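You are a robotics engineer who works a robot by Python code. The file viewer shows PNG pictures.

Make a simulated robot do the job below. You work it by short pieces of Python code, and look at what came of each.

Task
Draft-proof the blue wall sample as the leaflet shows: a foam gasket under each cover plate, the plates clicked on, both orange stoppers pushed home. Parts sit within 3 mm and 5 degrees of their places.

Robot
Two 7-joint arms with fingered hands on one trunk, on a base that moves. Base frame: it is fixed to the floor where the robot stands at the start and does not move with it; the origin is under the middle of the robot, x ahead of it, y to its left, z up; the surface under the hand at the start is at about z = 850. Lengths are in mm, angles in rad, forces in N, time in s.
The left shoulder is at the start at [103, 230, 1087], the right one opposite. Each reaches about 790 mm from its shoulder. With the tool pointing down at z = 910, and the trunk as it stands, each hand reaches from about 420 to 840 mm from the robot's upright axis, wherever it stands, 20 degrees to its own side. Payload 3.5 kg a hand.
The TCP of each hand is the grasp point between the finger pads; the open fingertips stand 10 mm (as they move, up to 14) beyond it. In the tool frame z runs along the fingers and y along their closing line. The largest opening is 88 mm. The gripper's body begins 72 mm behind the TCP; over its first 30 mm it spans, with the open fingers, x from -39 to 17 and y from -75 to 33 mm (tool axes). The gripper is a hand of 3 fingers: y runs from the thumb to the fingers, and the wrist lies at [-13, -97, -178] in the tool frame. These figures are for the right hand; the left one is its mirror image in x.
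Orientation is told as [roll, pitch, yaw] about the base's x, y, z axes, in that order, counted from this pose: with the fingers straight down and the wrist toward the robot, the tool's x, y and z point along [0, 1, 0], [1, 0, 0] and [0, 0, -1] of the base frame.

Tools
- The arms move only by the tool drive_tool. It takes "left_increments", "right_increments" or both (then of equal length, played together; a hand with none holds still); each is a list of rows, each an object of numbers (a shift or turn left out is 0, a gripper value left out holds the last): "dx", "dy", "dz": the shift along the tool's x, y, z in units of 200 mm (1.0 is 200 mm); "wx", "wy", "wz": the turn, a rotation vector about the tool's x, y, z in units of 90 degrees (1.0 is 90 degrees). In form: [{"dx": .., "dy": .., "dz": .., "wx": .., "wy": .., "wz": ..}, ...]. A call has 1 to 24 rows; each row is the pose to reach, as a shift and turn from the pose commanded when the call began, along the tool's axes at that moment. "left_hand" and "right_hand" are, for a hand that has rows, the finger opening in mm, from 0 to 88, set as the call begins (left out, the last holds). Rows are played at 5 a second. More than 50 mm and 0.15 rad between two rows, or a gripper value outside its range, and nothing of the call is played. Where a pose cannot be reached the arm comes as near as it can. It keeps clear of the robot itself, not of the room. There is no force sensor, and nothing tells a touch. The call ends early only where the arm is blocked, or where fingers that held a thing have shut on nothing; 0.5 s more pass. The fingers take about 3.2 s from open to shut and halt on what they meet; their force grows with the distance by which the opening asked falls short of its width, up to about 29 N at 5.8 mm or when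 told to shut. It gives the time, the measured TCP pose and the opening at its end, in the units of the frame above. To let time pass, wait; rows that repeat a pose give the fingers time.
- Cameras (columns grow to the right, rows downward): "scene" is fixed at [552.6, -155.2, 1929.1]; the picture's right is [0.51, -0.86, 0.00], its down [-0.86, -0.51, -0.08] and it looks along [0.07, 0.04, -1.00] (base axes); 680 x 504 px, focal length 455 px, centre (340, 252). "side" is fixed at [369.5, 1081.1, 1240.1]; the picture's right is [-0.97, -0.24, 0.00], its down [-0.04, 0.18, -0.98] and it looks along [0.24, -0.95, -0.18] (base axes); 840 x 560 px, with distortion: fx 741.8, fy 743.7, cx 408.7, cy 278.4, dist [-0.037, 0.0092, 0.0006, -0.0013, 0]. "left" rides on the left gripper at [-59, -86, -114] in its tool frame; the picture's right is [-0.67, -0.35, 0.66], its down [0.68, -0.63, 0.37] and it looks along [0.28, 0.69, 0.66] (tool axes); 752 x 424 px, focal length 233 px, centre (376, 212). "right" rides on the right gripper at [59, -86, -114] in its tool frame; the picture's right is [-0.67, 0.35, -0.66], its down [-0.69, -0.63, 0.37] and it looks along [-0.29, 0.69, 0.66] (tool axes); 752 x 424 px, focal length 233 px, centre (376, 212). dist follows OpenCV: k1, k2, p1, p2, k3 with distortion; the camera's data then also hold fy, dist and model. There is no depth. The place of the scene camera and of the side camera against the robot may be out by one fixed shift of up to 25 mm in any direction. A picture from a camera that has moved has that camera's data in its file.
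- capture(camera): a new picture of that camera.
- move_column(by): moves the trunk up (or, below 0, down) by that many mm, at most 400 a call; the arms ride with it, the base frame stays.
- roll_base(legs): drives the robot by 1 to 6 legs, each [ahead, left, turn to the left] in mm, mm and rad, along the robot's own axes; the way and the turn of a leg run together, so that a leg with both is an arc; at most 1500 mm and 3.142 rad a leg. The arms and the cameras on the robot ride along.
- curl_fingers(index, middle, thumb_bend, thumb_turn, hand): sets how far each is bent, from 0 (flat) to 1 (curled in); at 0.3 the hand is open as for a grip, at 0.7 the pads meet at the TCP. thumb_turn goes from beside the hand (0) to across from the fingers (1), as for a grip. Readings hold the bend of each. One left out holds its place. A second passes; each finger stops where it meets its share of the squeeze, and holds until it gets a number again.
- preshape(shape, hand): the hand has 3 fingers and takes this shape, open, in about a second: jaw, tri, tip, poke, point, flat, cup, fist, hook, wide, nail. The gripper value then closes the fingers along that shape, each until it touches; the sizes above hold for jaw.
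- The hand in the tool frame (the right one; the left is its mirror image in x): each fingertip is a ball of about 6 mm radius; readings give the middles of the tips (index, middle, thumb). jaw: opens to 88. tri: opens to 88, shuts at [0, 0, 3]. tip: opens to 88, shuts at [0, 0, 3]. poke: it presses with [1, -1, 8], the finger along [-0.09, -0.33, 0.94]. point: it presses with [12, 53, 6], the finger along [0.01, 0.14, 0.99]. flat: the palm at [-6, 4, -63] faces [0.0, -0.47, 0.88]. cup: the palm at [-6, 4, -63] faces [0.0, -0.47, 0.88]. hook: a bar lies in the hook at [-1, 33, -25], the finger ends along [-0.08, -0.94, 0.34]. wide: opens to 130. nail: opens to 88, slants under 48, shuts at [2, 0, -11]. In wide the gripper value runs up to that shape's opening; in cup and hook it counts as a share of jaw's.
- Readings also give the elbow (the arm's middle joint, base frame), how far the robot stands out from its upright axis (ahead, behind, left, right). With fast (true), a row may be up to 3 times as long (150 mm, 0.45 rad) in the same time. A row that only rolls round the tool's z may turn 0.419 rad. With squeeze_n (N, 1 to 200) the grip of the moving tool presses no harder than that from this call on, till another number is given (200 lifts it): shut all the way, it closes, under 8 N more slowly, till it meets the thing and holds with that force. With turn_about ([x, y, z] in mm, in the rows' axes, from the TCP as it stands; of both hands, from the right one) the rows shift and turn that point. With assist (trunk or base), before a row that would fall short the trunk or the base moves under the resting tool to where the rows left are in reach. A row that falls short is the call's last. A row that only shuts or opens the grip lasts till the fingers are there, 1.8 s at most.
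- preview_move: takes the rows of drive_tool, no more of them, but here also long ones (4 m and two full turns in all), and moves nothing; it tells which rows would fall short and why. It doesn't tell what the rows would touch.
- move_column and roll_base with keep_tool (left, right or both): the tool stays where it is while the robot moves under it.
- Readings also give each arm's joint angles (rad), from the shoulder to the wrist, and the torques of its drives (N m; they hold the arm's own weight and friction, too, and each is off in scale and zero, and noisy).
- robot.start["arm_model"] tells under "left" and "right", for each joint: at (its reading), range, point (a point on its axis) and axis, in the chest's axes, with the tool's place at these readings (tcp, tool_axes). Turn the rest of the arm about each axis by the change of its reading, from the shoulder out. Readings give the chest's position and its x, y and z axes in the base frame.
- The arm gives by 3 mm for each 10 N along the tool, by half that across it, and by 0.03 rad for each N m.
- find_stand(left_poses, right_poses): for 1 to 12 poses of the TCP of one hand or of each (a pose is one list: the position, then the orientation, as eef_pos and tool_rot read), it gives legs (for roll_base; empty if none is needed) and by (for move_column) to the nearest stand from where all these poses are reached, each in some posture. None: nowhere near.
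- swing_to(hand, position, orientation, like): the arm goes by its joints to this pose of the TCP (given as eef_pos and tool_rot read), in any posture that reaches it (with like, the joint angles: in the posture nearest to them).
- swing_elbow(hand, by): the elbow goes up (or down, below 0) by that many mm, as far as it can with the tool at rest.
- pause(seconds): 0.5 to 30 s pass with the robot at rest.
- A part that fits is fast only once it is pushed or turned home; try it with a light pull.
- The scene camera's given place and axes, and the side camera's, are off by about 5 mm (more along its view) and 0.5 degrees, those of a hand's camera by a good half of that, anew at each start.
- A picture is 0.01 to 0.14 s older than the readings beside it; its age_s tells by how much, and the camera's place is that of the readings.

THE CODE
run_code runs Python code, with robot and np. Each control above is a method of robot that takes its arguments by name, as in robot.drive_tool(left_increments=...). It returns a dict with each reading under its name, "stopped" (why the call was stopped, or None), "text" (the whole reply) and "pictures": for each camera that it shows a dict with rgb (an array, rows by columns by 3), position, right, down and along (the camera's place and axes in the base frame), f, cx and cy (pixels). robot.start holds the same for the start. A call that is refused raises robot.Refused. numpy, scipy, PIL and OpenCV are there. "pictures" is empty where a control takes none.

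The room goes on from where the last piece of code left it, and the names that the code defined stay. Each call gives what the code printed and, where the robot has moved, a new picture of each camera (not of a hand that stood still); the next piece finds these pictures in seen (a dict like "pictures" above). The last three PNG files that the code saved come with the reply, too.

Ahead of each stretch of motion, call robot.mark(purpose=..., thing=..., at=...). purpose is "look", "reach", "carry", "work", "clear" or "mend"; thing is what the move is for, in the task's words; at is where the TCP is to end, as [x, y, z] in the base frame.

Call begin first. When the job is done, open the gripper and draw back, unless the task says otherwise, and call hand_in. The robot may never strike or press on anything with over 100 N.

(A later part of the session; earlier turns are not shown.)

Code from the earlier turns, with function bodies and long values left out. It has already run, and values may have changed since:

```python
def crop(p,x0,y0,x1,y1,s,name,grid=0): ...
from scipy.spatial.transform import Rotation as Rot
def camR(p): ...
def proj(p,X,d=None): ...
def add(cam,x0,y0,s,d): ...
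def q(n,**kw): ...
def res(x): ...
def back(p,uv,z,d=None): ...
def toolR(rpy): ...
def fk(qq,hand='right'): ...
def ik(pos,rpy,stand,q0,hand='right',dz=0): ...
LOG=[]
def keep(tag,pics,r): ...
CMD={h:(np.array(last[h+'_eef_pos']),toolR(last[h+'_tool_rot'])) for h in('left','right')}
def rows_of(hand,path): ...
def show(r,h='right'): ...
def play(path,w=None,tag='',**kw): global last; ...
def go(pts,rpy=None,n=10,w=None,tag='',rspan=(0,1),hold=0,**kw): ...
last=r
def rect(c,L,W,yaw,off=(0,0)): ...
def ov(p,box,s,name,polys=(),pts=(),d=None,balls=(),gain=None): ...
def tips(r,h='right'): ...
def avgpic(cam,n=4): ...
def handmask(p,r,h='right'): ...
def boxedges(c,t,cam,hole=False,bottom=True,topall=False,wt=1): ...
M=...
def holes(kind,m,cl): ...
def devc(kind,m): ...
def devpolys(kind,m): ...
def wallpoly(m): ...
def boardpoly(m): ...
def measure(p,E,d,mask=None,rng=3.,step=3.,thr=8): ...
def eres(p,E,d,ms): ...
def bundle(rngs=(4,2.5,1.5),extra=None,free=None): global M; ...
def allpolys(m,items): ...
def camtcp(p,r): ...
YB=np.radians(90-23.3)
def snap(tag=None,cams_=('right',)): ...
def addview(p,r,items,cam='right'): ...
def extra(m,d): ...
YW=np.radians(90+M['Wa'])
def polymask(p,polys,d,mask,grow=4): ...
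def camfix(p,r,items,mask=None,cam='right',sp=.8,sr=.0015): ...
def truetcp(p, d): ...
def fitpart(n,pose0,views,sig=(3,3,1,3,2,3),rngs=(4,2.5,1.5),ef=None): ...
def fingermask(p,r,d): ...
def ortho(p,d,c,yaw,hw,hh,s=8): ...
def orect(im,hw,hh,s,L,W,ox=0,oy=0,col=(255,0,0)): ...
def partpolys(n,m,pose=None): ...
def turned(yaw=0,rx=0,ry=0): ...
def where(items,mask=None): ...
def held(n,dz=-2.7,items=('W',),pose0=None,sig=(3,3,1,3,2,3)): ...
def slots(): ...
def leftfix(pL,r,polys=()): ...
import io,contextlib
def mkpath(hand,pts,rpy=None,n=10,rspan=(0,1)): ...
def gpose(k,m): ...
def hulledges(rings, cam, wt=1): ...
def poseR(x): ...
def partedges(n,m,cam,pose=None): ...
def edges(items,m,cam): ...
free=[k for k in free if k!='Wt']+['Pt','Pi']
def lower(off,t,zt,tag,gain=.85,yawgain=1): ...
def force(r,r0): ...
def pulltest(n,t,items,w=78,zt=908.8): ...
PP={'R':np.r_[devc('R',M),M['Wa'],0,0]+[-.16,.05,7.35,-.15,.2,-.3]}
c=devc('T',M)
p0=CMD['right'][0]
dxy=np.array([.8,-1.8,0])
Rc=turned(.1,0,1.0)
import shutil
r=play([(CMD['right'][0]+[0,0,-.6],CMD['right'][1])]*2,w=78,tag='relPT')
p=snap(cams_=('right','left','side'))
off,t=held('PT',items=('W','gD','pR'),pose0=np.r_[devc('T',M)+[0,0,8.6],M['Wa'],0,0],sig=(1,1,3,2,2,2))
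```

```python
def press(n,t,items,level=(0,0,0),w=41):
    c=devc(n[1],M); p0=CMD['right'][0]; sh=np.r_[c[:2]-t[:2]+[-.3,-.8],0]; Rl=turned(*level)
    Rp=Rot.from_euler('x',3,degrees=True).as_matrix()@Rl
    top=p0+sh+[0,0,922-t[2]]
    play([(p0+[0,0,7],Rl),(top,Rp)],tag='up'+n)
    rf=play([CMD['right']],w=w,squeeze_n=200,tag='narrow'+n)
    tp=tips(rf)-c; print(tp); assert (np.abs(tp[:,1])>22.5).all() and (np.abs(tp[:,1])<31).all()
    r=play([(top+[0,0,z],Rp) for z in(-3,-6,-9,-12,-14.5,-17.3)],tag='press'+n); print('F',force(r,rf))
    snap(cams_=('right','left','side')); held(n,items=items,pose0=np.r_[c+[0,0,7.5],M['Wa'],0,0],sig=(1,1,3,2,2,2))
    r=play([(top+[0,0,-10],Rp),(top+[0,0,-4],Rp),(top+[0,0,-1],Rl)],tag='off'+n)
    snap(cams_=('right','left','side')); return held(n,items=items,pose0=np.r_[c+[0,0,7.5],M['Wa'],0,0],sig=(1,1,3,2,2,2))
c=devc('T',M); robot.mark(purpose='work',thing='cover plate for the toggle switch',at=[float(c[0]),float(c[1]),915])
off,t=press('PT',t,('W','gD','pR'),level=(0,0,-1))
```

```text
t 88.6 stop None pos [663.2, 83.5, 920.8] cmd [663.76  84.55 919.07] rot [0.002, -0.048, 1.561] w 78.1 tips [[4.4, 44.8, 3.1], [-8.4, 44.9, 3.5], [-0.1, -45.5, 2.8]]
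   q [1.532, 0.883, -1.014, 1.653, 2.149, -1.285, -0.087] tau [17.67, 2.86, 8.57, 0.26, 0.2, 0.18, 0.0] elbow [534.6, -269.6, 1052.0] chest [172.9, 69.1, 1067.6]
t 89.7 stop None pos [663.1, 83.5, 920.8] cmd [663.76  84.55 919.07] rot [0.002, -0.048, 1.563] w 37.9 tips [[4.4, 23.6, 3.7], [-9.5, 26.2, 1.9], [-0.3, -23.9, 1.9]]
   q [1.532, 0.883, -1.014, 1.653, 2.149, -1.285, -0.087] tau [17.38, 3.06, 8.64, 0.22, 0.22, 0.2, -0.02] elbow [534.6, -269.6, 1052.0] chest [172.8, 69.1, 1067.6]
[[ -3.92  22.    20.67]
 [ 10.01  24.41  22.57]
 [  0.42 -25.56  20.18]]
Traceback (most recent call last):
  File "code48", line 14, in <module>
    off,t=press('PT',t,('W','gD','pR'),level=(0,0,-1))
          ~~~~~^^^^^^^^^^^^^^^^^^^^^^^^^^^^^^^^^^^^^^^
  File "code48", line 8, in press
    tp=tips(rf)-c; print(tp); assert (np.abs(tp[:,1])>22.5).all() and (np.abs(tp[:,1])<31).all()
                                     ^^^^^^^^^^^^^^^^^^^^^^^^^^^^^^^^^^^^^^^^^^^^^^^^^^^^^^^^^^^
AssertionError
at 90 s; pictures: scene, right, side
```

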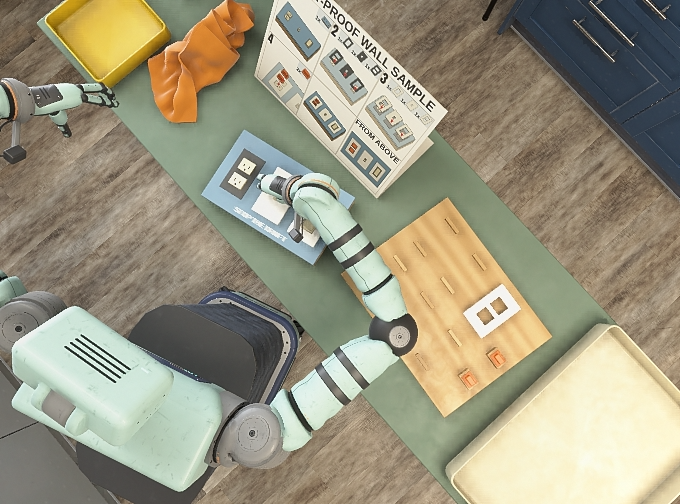

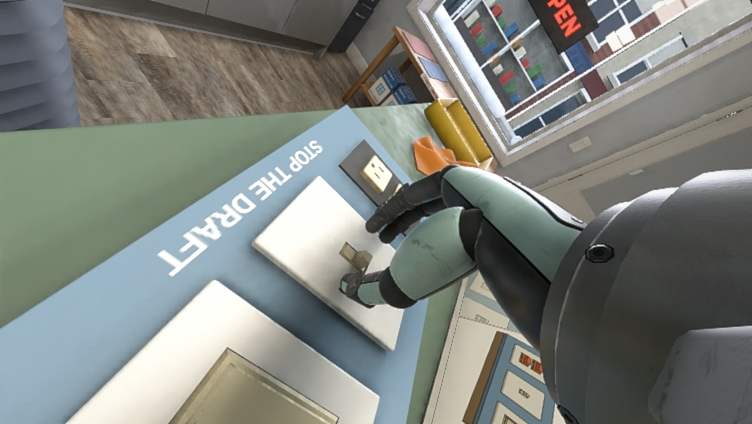

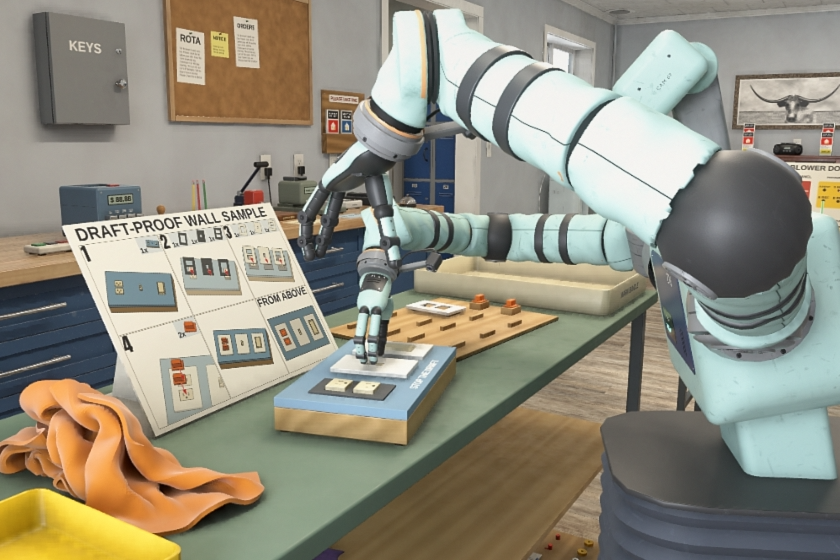

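```python
def press2(n,items,dxy=(0,0)):
    c=devc(n[1],M); top,Rp=CMD['right']; top=top+np.r_[dxy,0]; rf=last; Rl=turned(0,-3,0)
    r=play([(top+[0,0,z],Rp) for z in(-3,-6,-9,-12,-14.5,-17.3)],tag='press'+n); print('F',force(r,rf))
    snap(cams_=('right','left','side')); held(n,items=items,pose0=np.r_[c+[0,0,7.5],M['Wa'],0,0],sig=(1,1,3,2,2,2))
    r=play([(top+[0,0,-10],Rp),(top+[0,0,-4],Rp),(top+[0,0,-1],Rl)],tag='off'+n)
    snap(cams_=('right','left','side')); return held(n,items=items,pose0=np.r_[c+[0,0,7.5],M['Wa'],0,0],sig=(1,1,3,2,2,2))
def pulltest(n,t,items,w=78,zt=908.8):
    c=devc(n[1],M); p0=CMD['right'][0]; Rc=CMD['right'][1]; sh=np.r_[c[:2]-t[:2]+[-.6,-.3],0]
    rf=play([(p0+sh,Rc)]*7+[(p0+sh+[0,0,(zt-t[2])*f_],Rc) for f_ in(.4,.8,1)],w=w,tag='straddle'+n)
    r0=play([CMD['right']],w=0,squeeze_n=10,tag='pinch'+n)
    p1=CMD['right'][0]; r=play([(p1+[0,0,1.5],Rc),(p1+[0,0,3],Rc)],tag='pull'+n); print('F',force(r,r0))
    snap(cams_=('right','left','side'))
    return held(n,items=items,pose0=np.r_[c+[0,0,8],M['Wa'],0,0],sig=(1,1,3,2,2,2))
off,t=press2('PT',('W','gD','pR'),(-.8,1))
shutil.copy('a.png','b.png')
if off[2]<7.9: off,t=pulltest('PT',t,('W','gD','pR'))
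```

```text
t 91.1 stop None pos [660.7, 85.1, 915.5] cmd [662.96  85.55 901.77] rot [-0.005, -0.034, 1.561] w 41.8 tips [[4.8, 26.4, 3.4], [-9.5, 26.2, 1.9], [-0.8, -27.3, 2.6]]
   q [1.529, 0.867, -1.025, 1.641, 2.129, -1.285, -0.087] tau [2.73, 0.7, -6.78, -0.1, -0.98, -1.02, -0.15] elbow [534.7, -267.9, 1055.7] chest [169.2, 70.1, 1067.4]
F [ -2.23 -11.72  36.5 ]
camTCP [661.75  86.13 915.59]
tcp [661.42  85.68 916.21] cmd [662.96  85.55 901.77] 
 right only: off [-0.01  0.47  7.08  0.26  0.52 -0.57] in tool [-1.33 -0.31 11.56]
 all: off [-0.09 -0.04  7.75  0.59  0.35  0.12] in tool [-1.26 -0.79 10.87]
t 92.3 stop None pos [663.5, 84.1, 920.0] cmd [662.96  85.55 918.07] rot [0.0, -0.002, 1.563] w 41.3 tips [[4.8, 26.4, 3.4], [-9.5, 26.2, 1.9], [-0.5, -28.3, 3.5]]
   q [1.562, 0.866, -1.04, 1.637, 2.143, -1.319, -0.056] tau [18.22, 2.87, 8.58, 0.12, 0.22, 0.19, 0.02] elbow [534.7, -264.2, 1062.2] chest [173.1, 70.1, 1067.6]
camTCP [662.57  85.37 919.67]
tcp [662.8   85.4  920.15] cmd [662.96  85.55 918.07] 
 right only: off [-0.13  0.39  7.15  0.23  0.26 -0.72] in tool [ 0.17  0.24 15.42]
 all: off [-0.1   0.1   7.6   0.5   0.05 -0.1 ] in tool [ 0.14 -0.04 14.97]
t 95.0 stop None pos [660.7, 83.9, 908.1] cmd [662.35  85.14 906.72] rot [-0.002, 0.0, 1.564] w 78.5 tips [[4.9, 45.4, 2.6], [-9.2, 44.9, 2.2], [0.4, -46.1, 3.3]]
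   q [1.539, 0.862, -1.045, 1.648, 2.115, -1.3, -0.061] tau [16.4, 3.15, 8.38, 0.53, 0.16, 0.13, 0.01] elbow [533.5, -265.5, 1053.5] chest [173.2, 70.1, 1067.6]
t 96.5 stop None pos [660.6, 84.1, 908.2] cmd [662.35  85.14 906.72] rot [0.0, 0.0, 1.563] w 66.8 tips [[5.5, 37.8, 2.7], [-9.3, 37.6, 2.0], [0.1, -39.9, 2.9]]
   q [1.539, 0.862, -1.044, 1.648, 2.115, -1.3, -0.061] tau [17.27, 2.92, 8.11, 0.09, 0.02, 0.03, -0.03] elbow [533.5, -265.5, 1053.5] chest [173.0, 70.3, 1067.7]
t 97.4 stop None pos [660.7, 85.0, 914.2] cmd [662.35  85.14 909.72] rot [-0.002, 0.0, 1.563] w 59.9 tips [[5.5, 31.6, 4.3], [-8.5, 35.4, 3.3], [-0.4, -32.8, 2.8]]
   q [1.55, 0.862, -1.044, 1.642, 2.126, -1.309, -0.056] tau [14.2, 2.1, 6.16, 0.06, -0.05, -0.03, -0.06] elbow [534.1, -263.4, 1054.3] chest [172.3, 70.1, 1067.1]
F [-0.22 -2.6   5.99]
camTCP [661.3   86.14 914.22]
tcp [661.23  85.9  914.56] cmd [662.35  85.14 909.72] 
 right only: off [ 0.02  0.42  7.17  0.39  0.27 -0.39] in tool [-1.56 -0.19  9.81]
 all: off [-0.1  -0.28  8.18  0.84 -0.56  0.8 ] in tool [-1.44 -0.9   8.8 ]
at 97 s; pictures: scene, right, side, b.png, a.png
```

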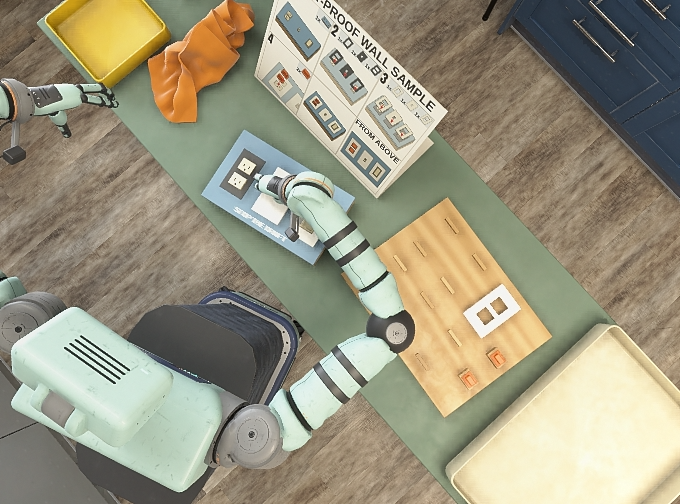

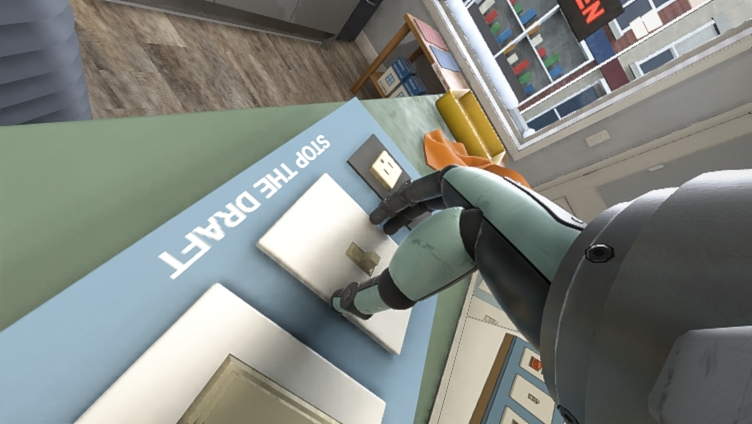

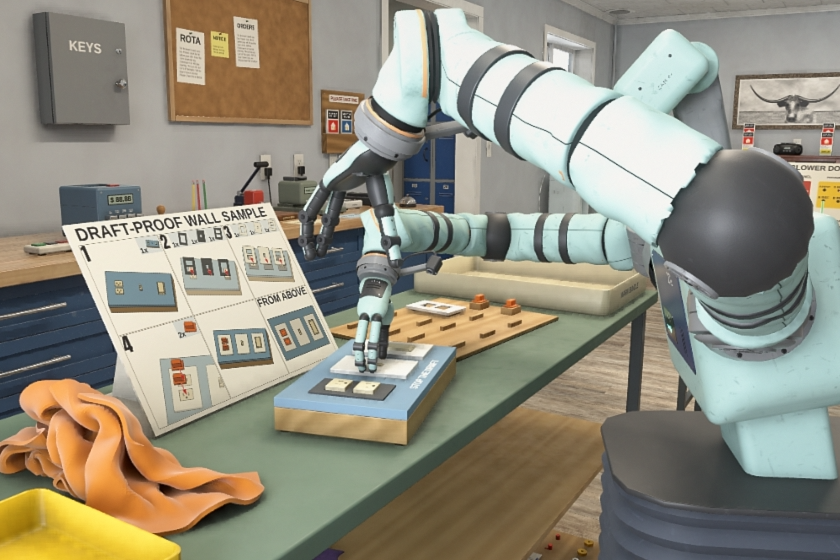

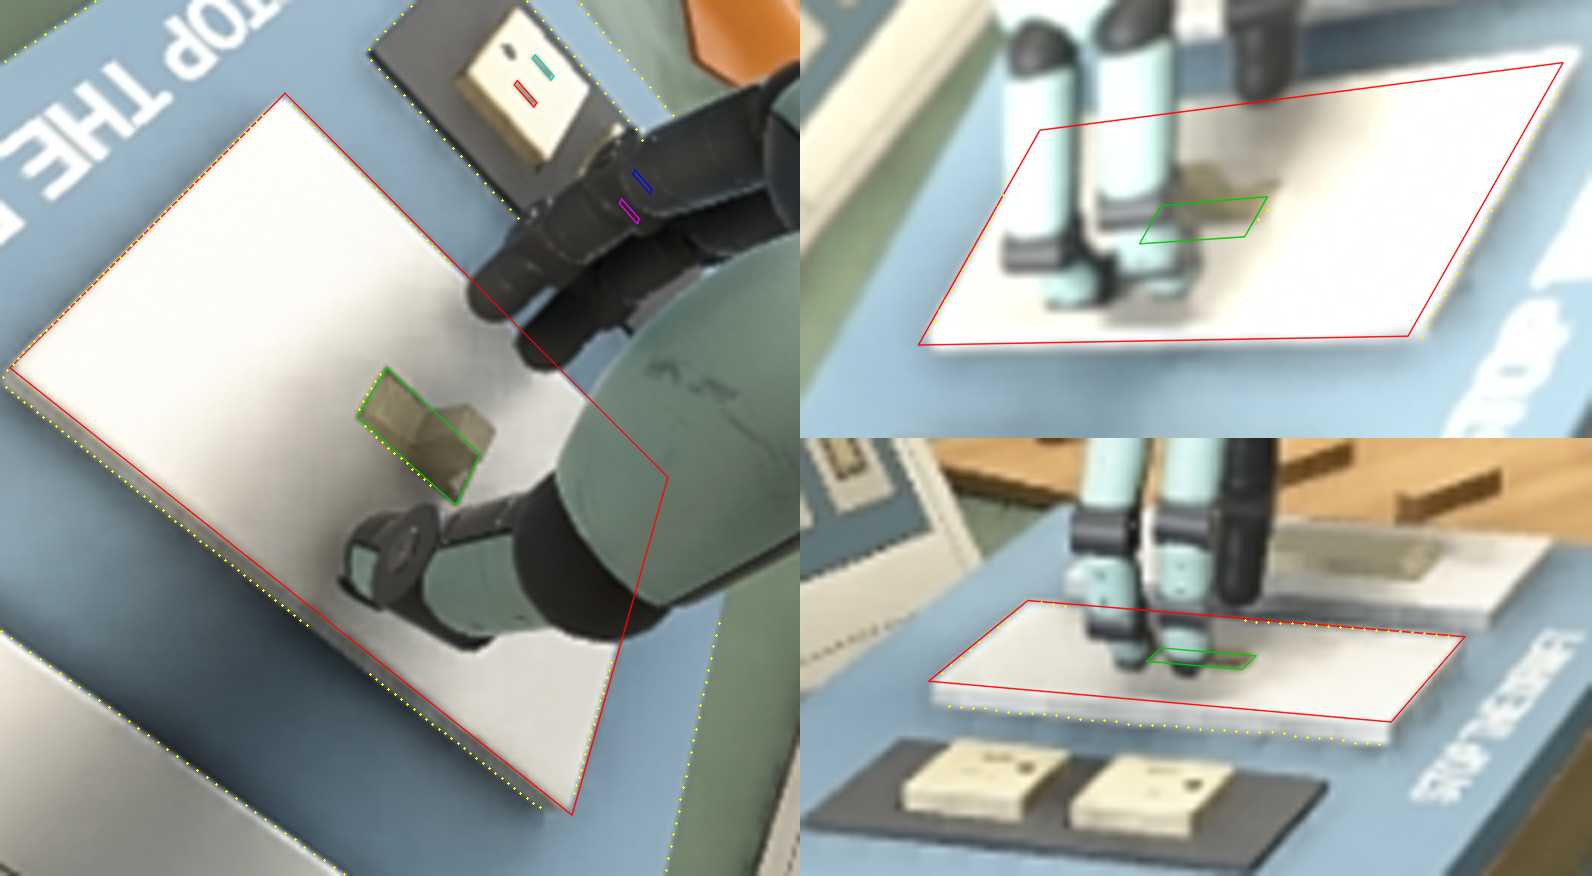

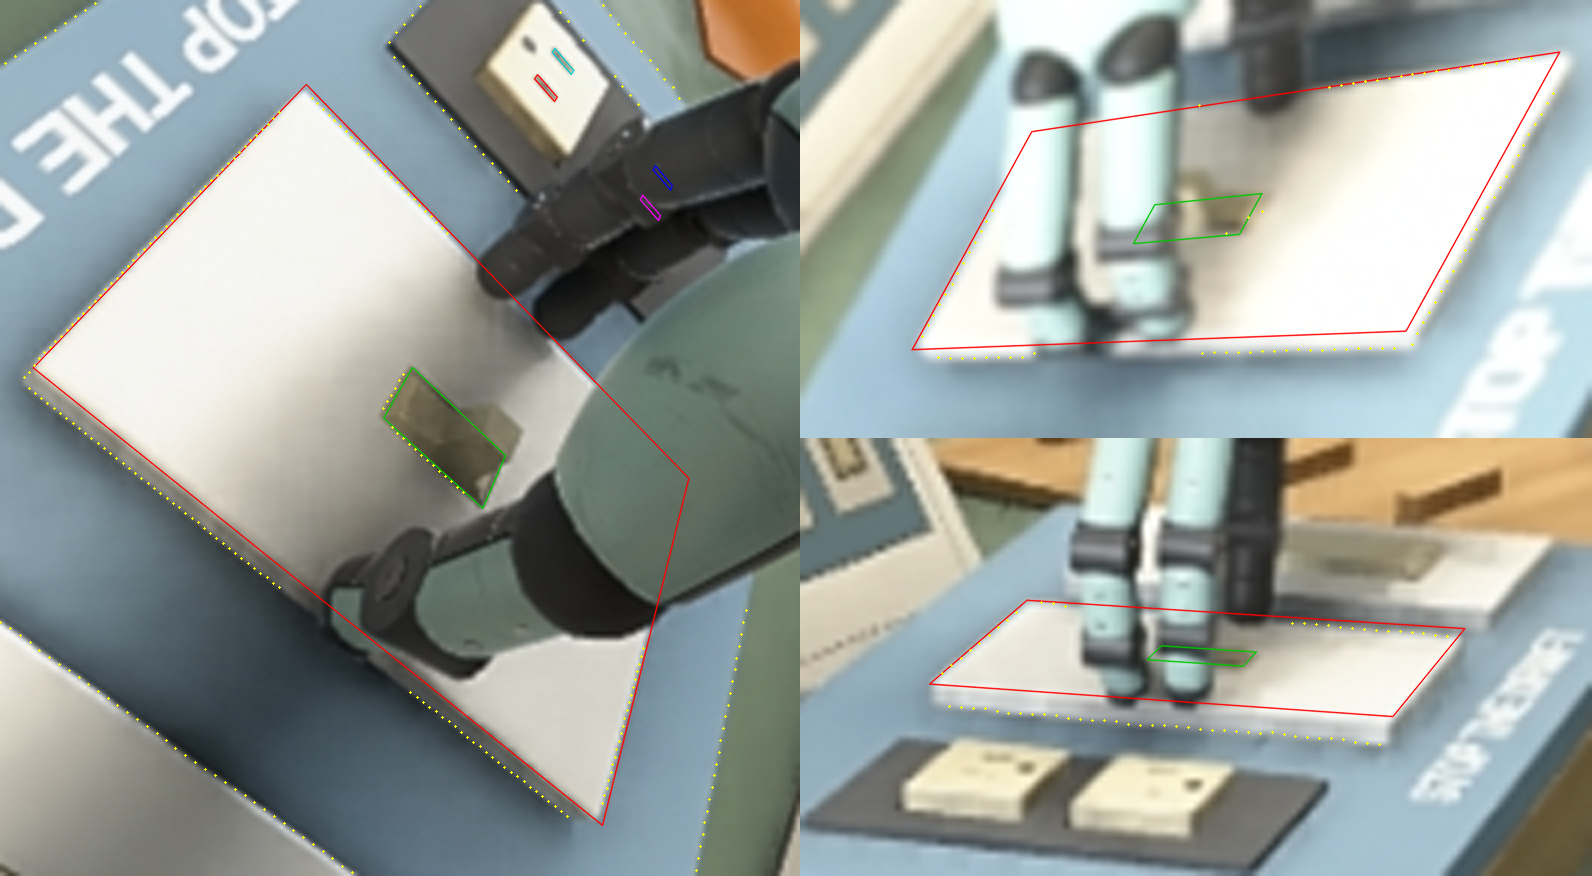

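```python
PP['T']=np.r_[devc('T',M),M['Wa'],0,0]+[-.05,.35,7.2,.3,.3,-.4]
g=np.array([M['PDx'],M['PDy'],0]); p0=CMD['right'][0]
robot.mark(purpose='reach',thing='cover plate for the outlet',at=[float(g[0]),float(g[1]),873])
path=mkpath('right',[p0+[0,0,34],[672,-130,955],g+[0,22,925],g+[0.3,1.2,892],g+[0.3,1.2,869.3]],[0,0,YB],22,(.2,.8))
pv=robot.preview_move(right_increments=rows_of('right',path)); assert 'every row' in pv['text'],pv['text']
r=play(path,w=82,tag='atPD')
p=snap(cams_=('right','left','side','scene')); t,T,d=where(['B','PD','W'])
tgt=np.array([M['PDx'],M['PDy'],M['Pz']+1.1]); print(t-tgt,T.T@(t-tgt))
ov(p,(220,130,500,400),4,'a.png',allpolys(M,['PD']),d=d)
crop(LOG[-1]['pics']['side'],270,325,470,425,7,'b.png')
```

```text
t 102.3 stop None pos [691.6, -465.7, 871.6] cmd [ 690.24 -463.53  869.3 ] rot [0.001, 0.0, 1.16] w 81.1 tips [[4.5, 47.1, 3.3], [-8.6, 47.1, 2.8], [0.2, -47.6, 2.5]]
   q [0.984, 1.391, -0.532, 0.679, 2.69, -1.969, -0.913] tau [11.51, 9.29, 4.88, 0.78, 0.43, 0.12, -0.02] elbow [412.8, -416.5, 1045.3] chest [172.8, 69.2, 1066.7]
camTCP [ 690.53 -465.87  871.64]
true tcp [ 690.48 -466.24  872.42] cmd [ 690.24 -463.53  869.3 ] rpy [ 0.09 -0.08 66.44]
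[ 0.54 -1.51 -0.49] [-1.1  -1.17  0.48]
at 102 s; pictures: scene, right, side, a.png, b.png
```

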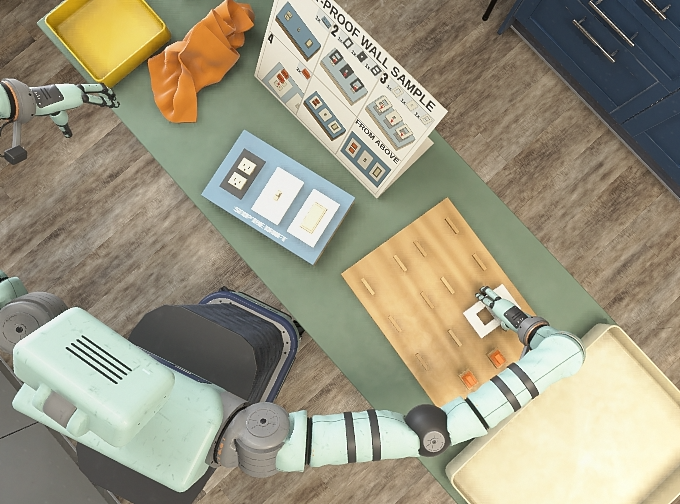

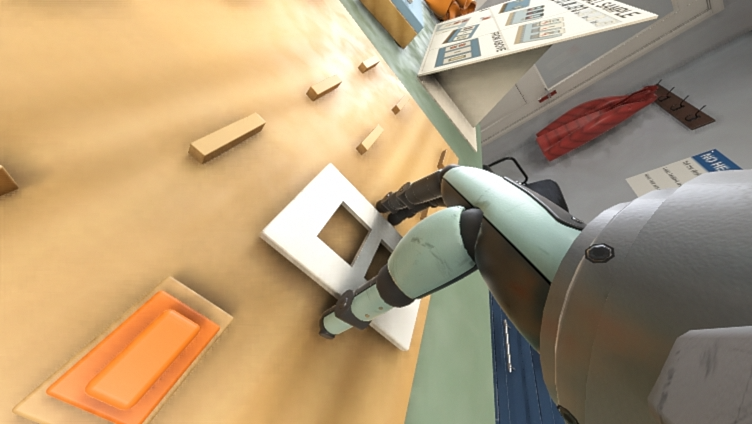

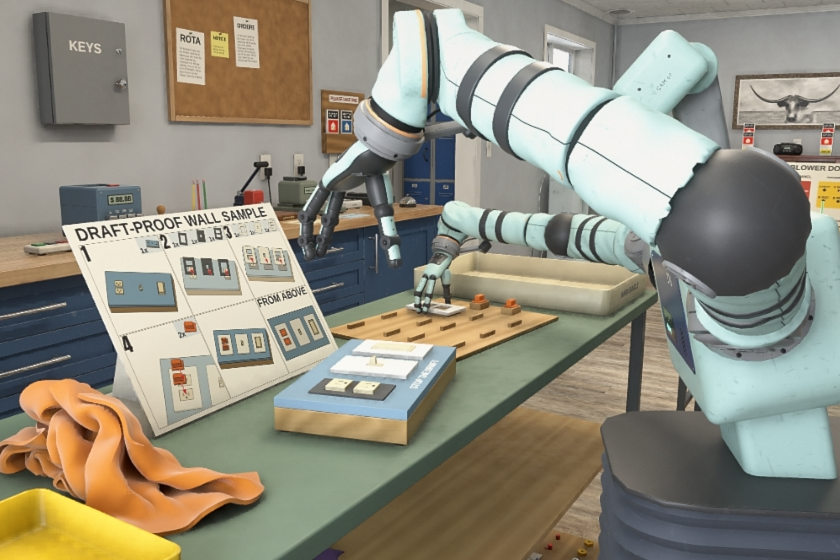

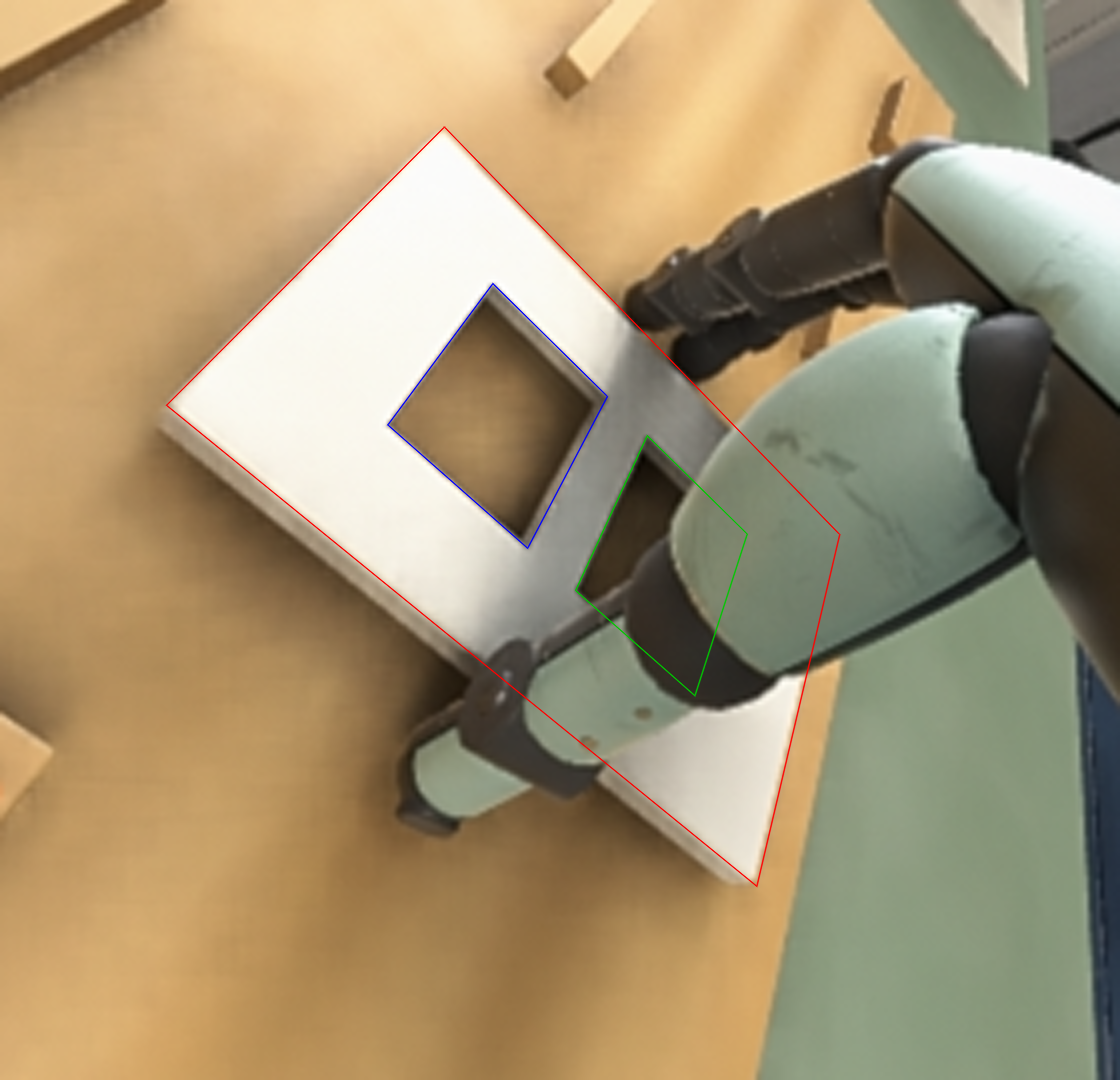

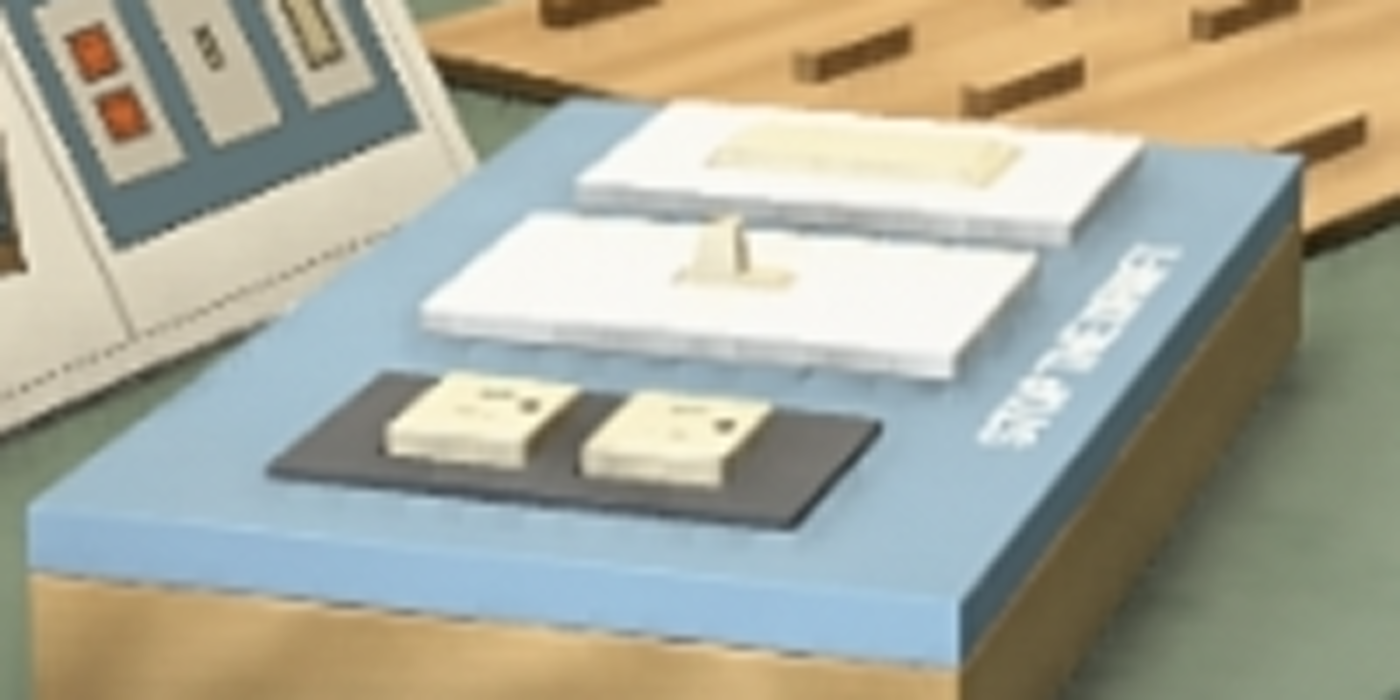

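```python
addview(p,last,['B','PD','W']); dPD=d
r=play([CMD['right']],w=0,squeeze_n=9,tag='gripPD')
assert 63<r['right_gripper_width']<71
c=devc('D',M)
robot.mark(purpose='carry',thing='cover plate for the outlet',at=[float(c[0]),float(c[1]),909])
p0=CMD['right'][0]
r=go([p0+[0,0,24],[672,-260,936],[c[0],c[1]-80,950],[c[0]+1.5,c[1]-1,934],[c[0]+1.5,c[1]-1,917]],[0,0,YW+.008],n=24,rspan=(.12,.8),tag='hoverPD')
p=snap(cams_=('right','left','side')); off,t=held('PD',dz=-.6,items=('W','pT'))
```

```text
t 104.3 stop None pos [689.9, -464.4, 871.5] cmd [ 690.24 -463.53  869.3 ] rot [0.001, 0.0, 1.16] w 65.8 tips [[5.0, 40.1, 4.1], [-9.3, 40.2, 2.3], [0.4, -38.1, 2.9]]
   q [0.972, 1.398, -0.529, 0.7, 2.691, -1.957, -0.908] tau [10.93, 9.04, 5.79, 0.45, 0.57, 0.09, 0.02] elbow [406.9, -416.1, 1043.2] chest [172.6, 69.2, 1066.7]
t 110.2 stop None pos [665.8, 177.1, 917.8] cmd [666.12 179.26 917.  ] rot [-0.004, 0.001, 1.561] w 65.3 tips [[5.0, 40.1, 4.1], [-9.3, 40.2, 2.3], [0.4, -38.1, 2.9]]
   q [1.541, 0.51, -0.867, 1.415, 1.95, -1.504, 0.089] tau [18.62, 2.75, 8.19, 0.9, 0.28, 0.15, -0.04] elbow [551.2, -169.3, 1022.2] chest [173.7, 70.0, 1067.5]
camTCP [665.09 177.7  920.45]
tcp [665.54 178.83 919.55] cmd [666.12 179.26 917.  ] 
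 right only: off [ 0.1   0.73 21.05  0.14 -0.03 -0.75] in tool [0.84 2.16 0.92]
 all: off [-0.14  0.22 21.68  0.42 -0.49 -0.15] in tool [1.07 1.64 0.29]
at 110 s; pictures: scene, right, side, a.png
```

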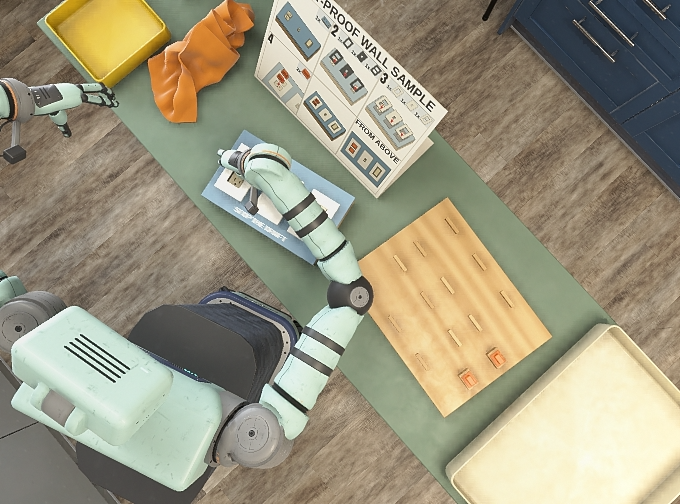

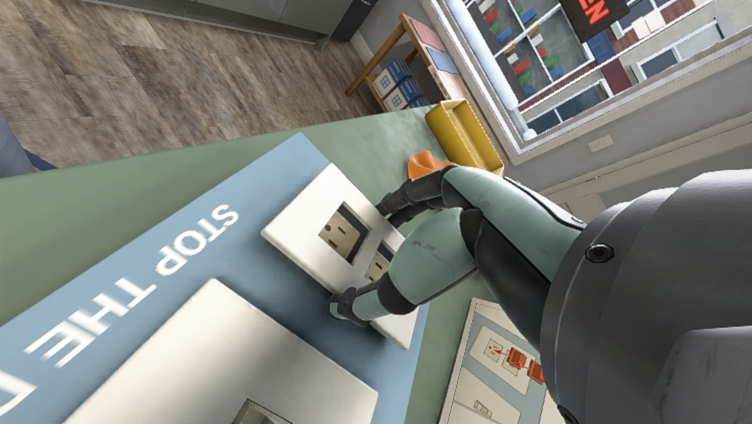

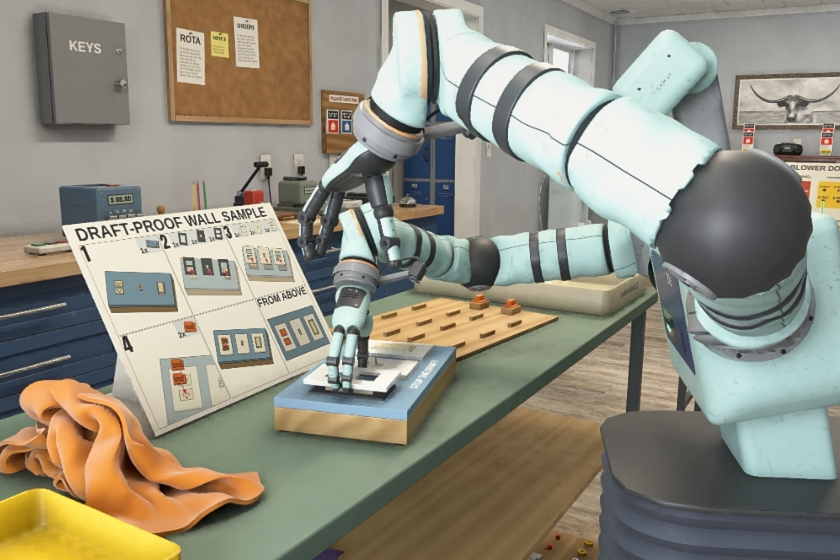

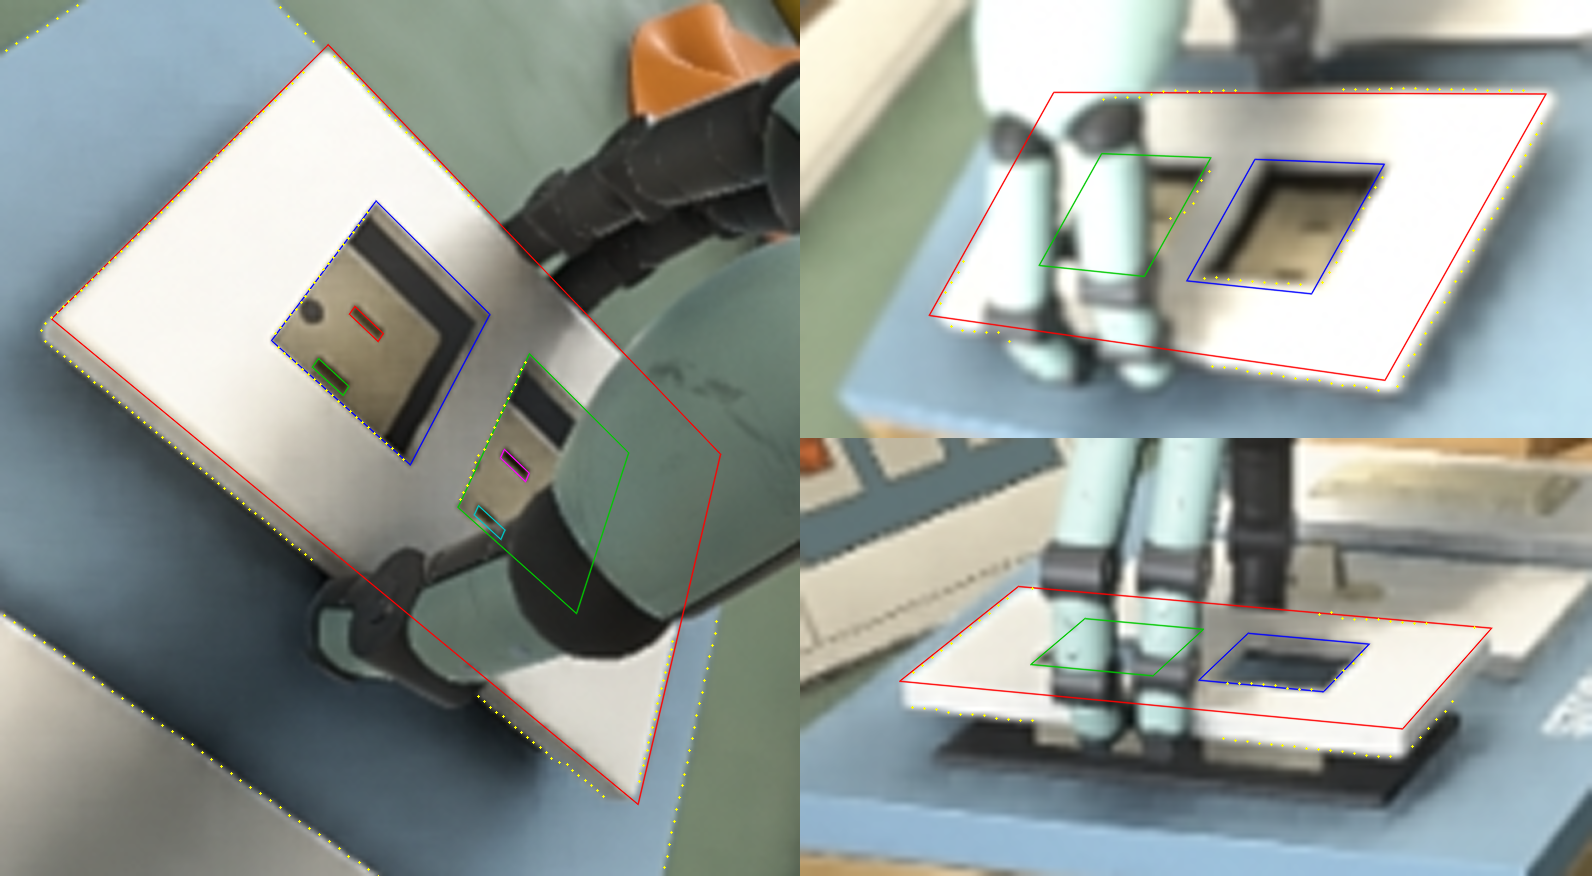

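```python
r=lower(off,t,908.8,'downPD'); print(force(r,LOG[-2]['r']))
p=snap(cams_=('right','left','side')); off,t=held('PD',items=('W','pT'),pose0=np.r_[devc('D',M)+[0,0,10.8],M['Wa'],0,0])
shutil.copy('a.png','b.png')
if np.abs(off[:2]).max()<.9:
    r=play([(CMD['right'][0]+[0,0,-.3],CMD['right'][1])]*2,w=78,tag='relPD')
    p=snap(cams_=('right','left','side'))
    off,t=held('PD',items=('W','pT'),pose0=np.r_[devc('D',M)+[0,0,8.6],M['Wa'],0,0],sig=(1,1,3,2,2,2))
```

```text
t 111.2 stop None pos [666.4, 177.5, 907.6] cmd [666.17 178.93 906.25] rot [-0.003, 0.002, 1.554] w 65.3 tips [[5.0, 40.1, 4.1], [-9.3, 40.2, 2.3], [0.4, -38.1, 2.9]]
   q [1.52, 0.504, -0.873, 1.419, 1.925, -1.485, 0.084] tau [16.54, 2.25, 6.01, 1.2, 0.26, -0.04, 0.01] elbow [548.0, -169.8, 1013.4] chest [173.5, 69.9, 1067.6]
[ 1.03 -1.16  4.86]
camTCP [666.57 178.36 908.51]
tcp [665.64 178.76 908.85] cmd [666.17 178.93 906.25] 
 right only: off [ 0.2   0.68 10.25 -0.41  0.19 -1.18] in tool [0.86 2.18 1.01]
 all: off [-0.04 -0.02 11.09  0.06 -0.37 -0.27] in tool [1.09 1.46 0.18]
t 112.6 stop None pos [666.2, 177.2, 907.6] cmd [666.17 178.93 905.95] rot [-0.002, -0.002, 1.554] w 79.1 tips [[4.6, 44.5, 3.7], [-10.0, 48.2, 4.4], [-0.2, -46.0, 1.6]]
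   q [1.518, 0.506, -0.873, 1.421, 1.923, -1.484, 0.082] tau [16.6, 2.06, 6.13, 1.26, 0.12, 0.08, -0.01] elbow [547.2, -170.7, 1015.5] chest [173.3, 69.6, 1067.6]
camTCP [665.97 177.92 909.39]
tcp [665.32 178.46 908.73] cmd [666.17 178.93 905.95] 
 right only: off [ 0.01  0.34  8.31 -0.45  0.25 -0.62] in tool [0.73 2.14 2.84]
 all: off [-0.18 -0.29  9.07 -0.1  -0.11  0.12] in tool [0.91 1.5  2.08]
at 113 s; pictures: scene, right, side, b.png, a.png
```

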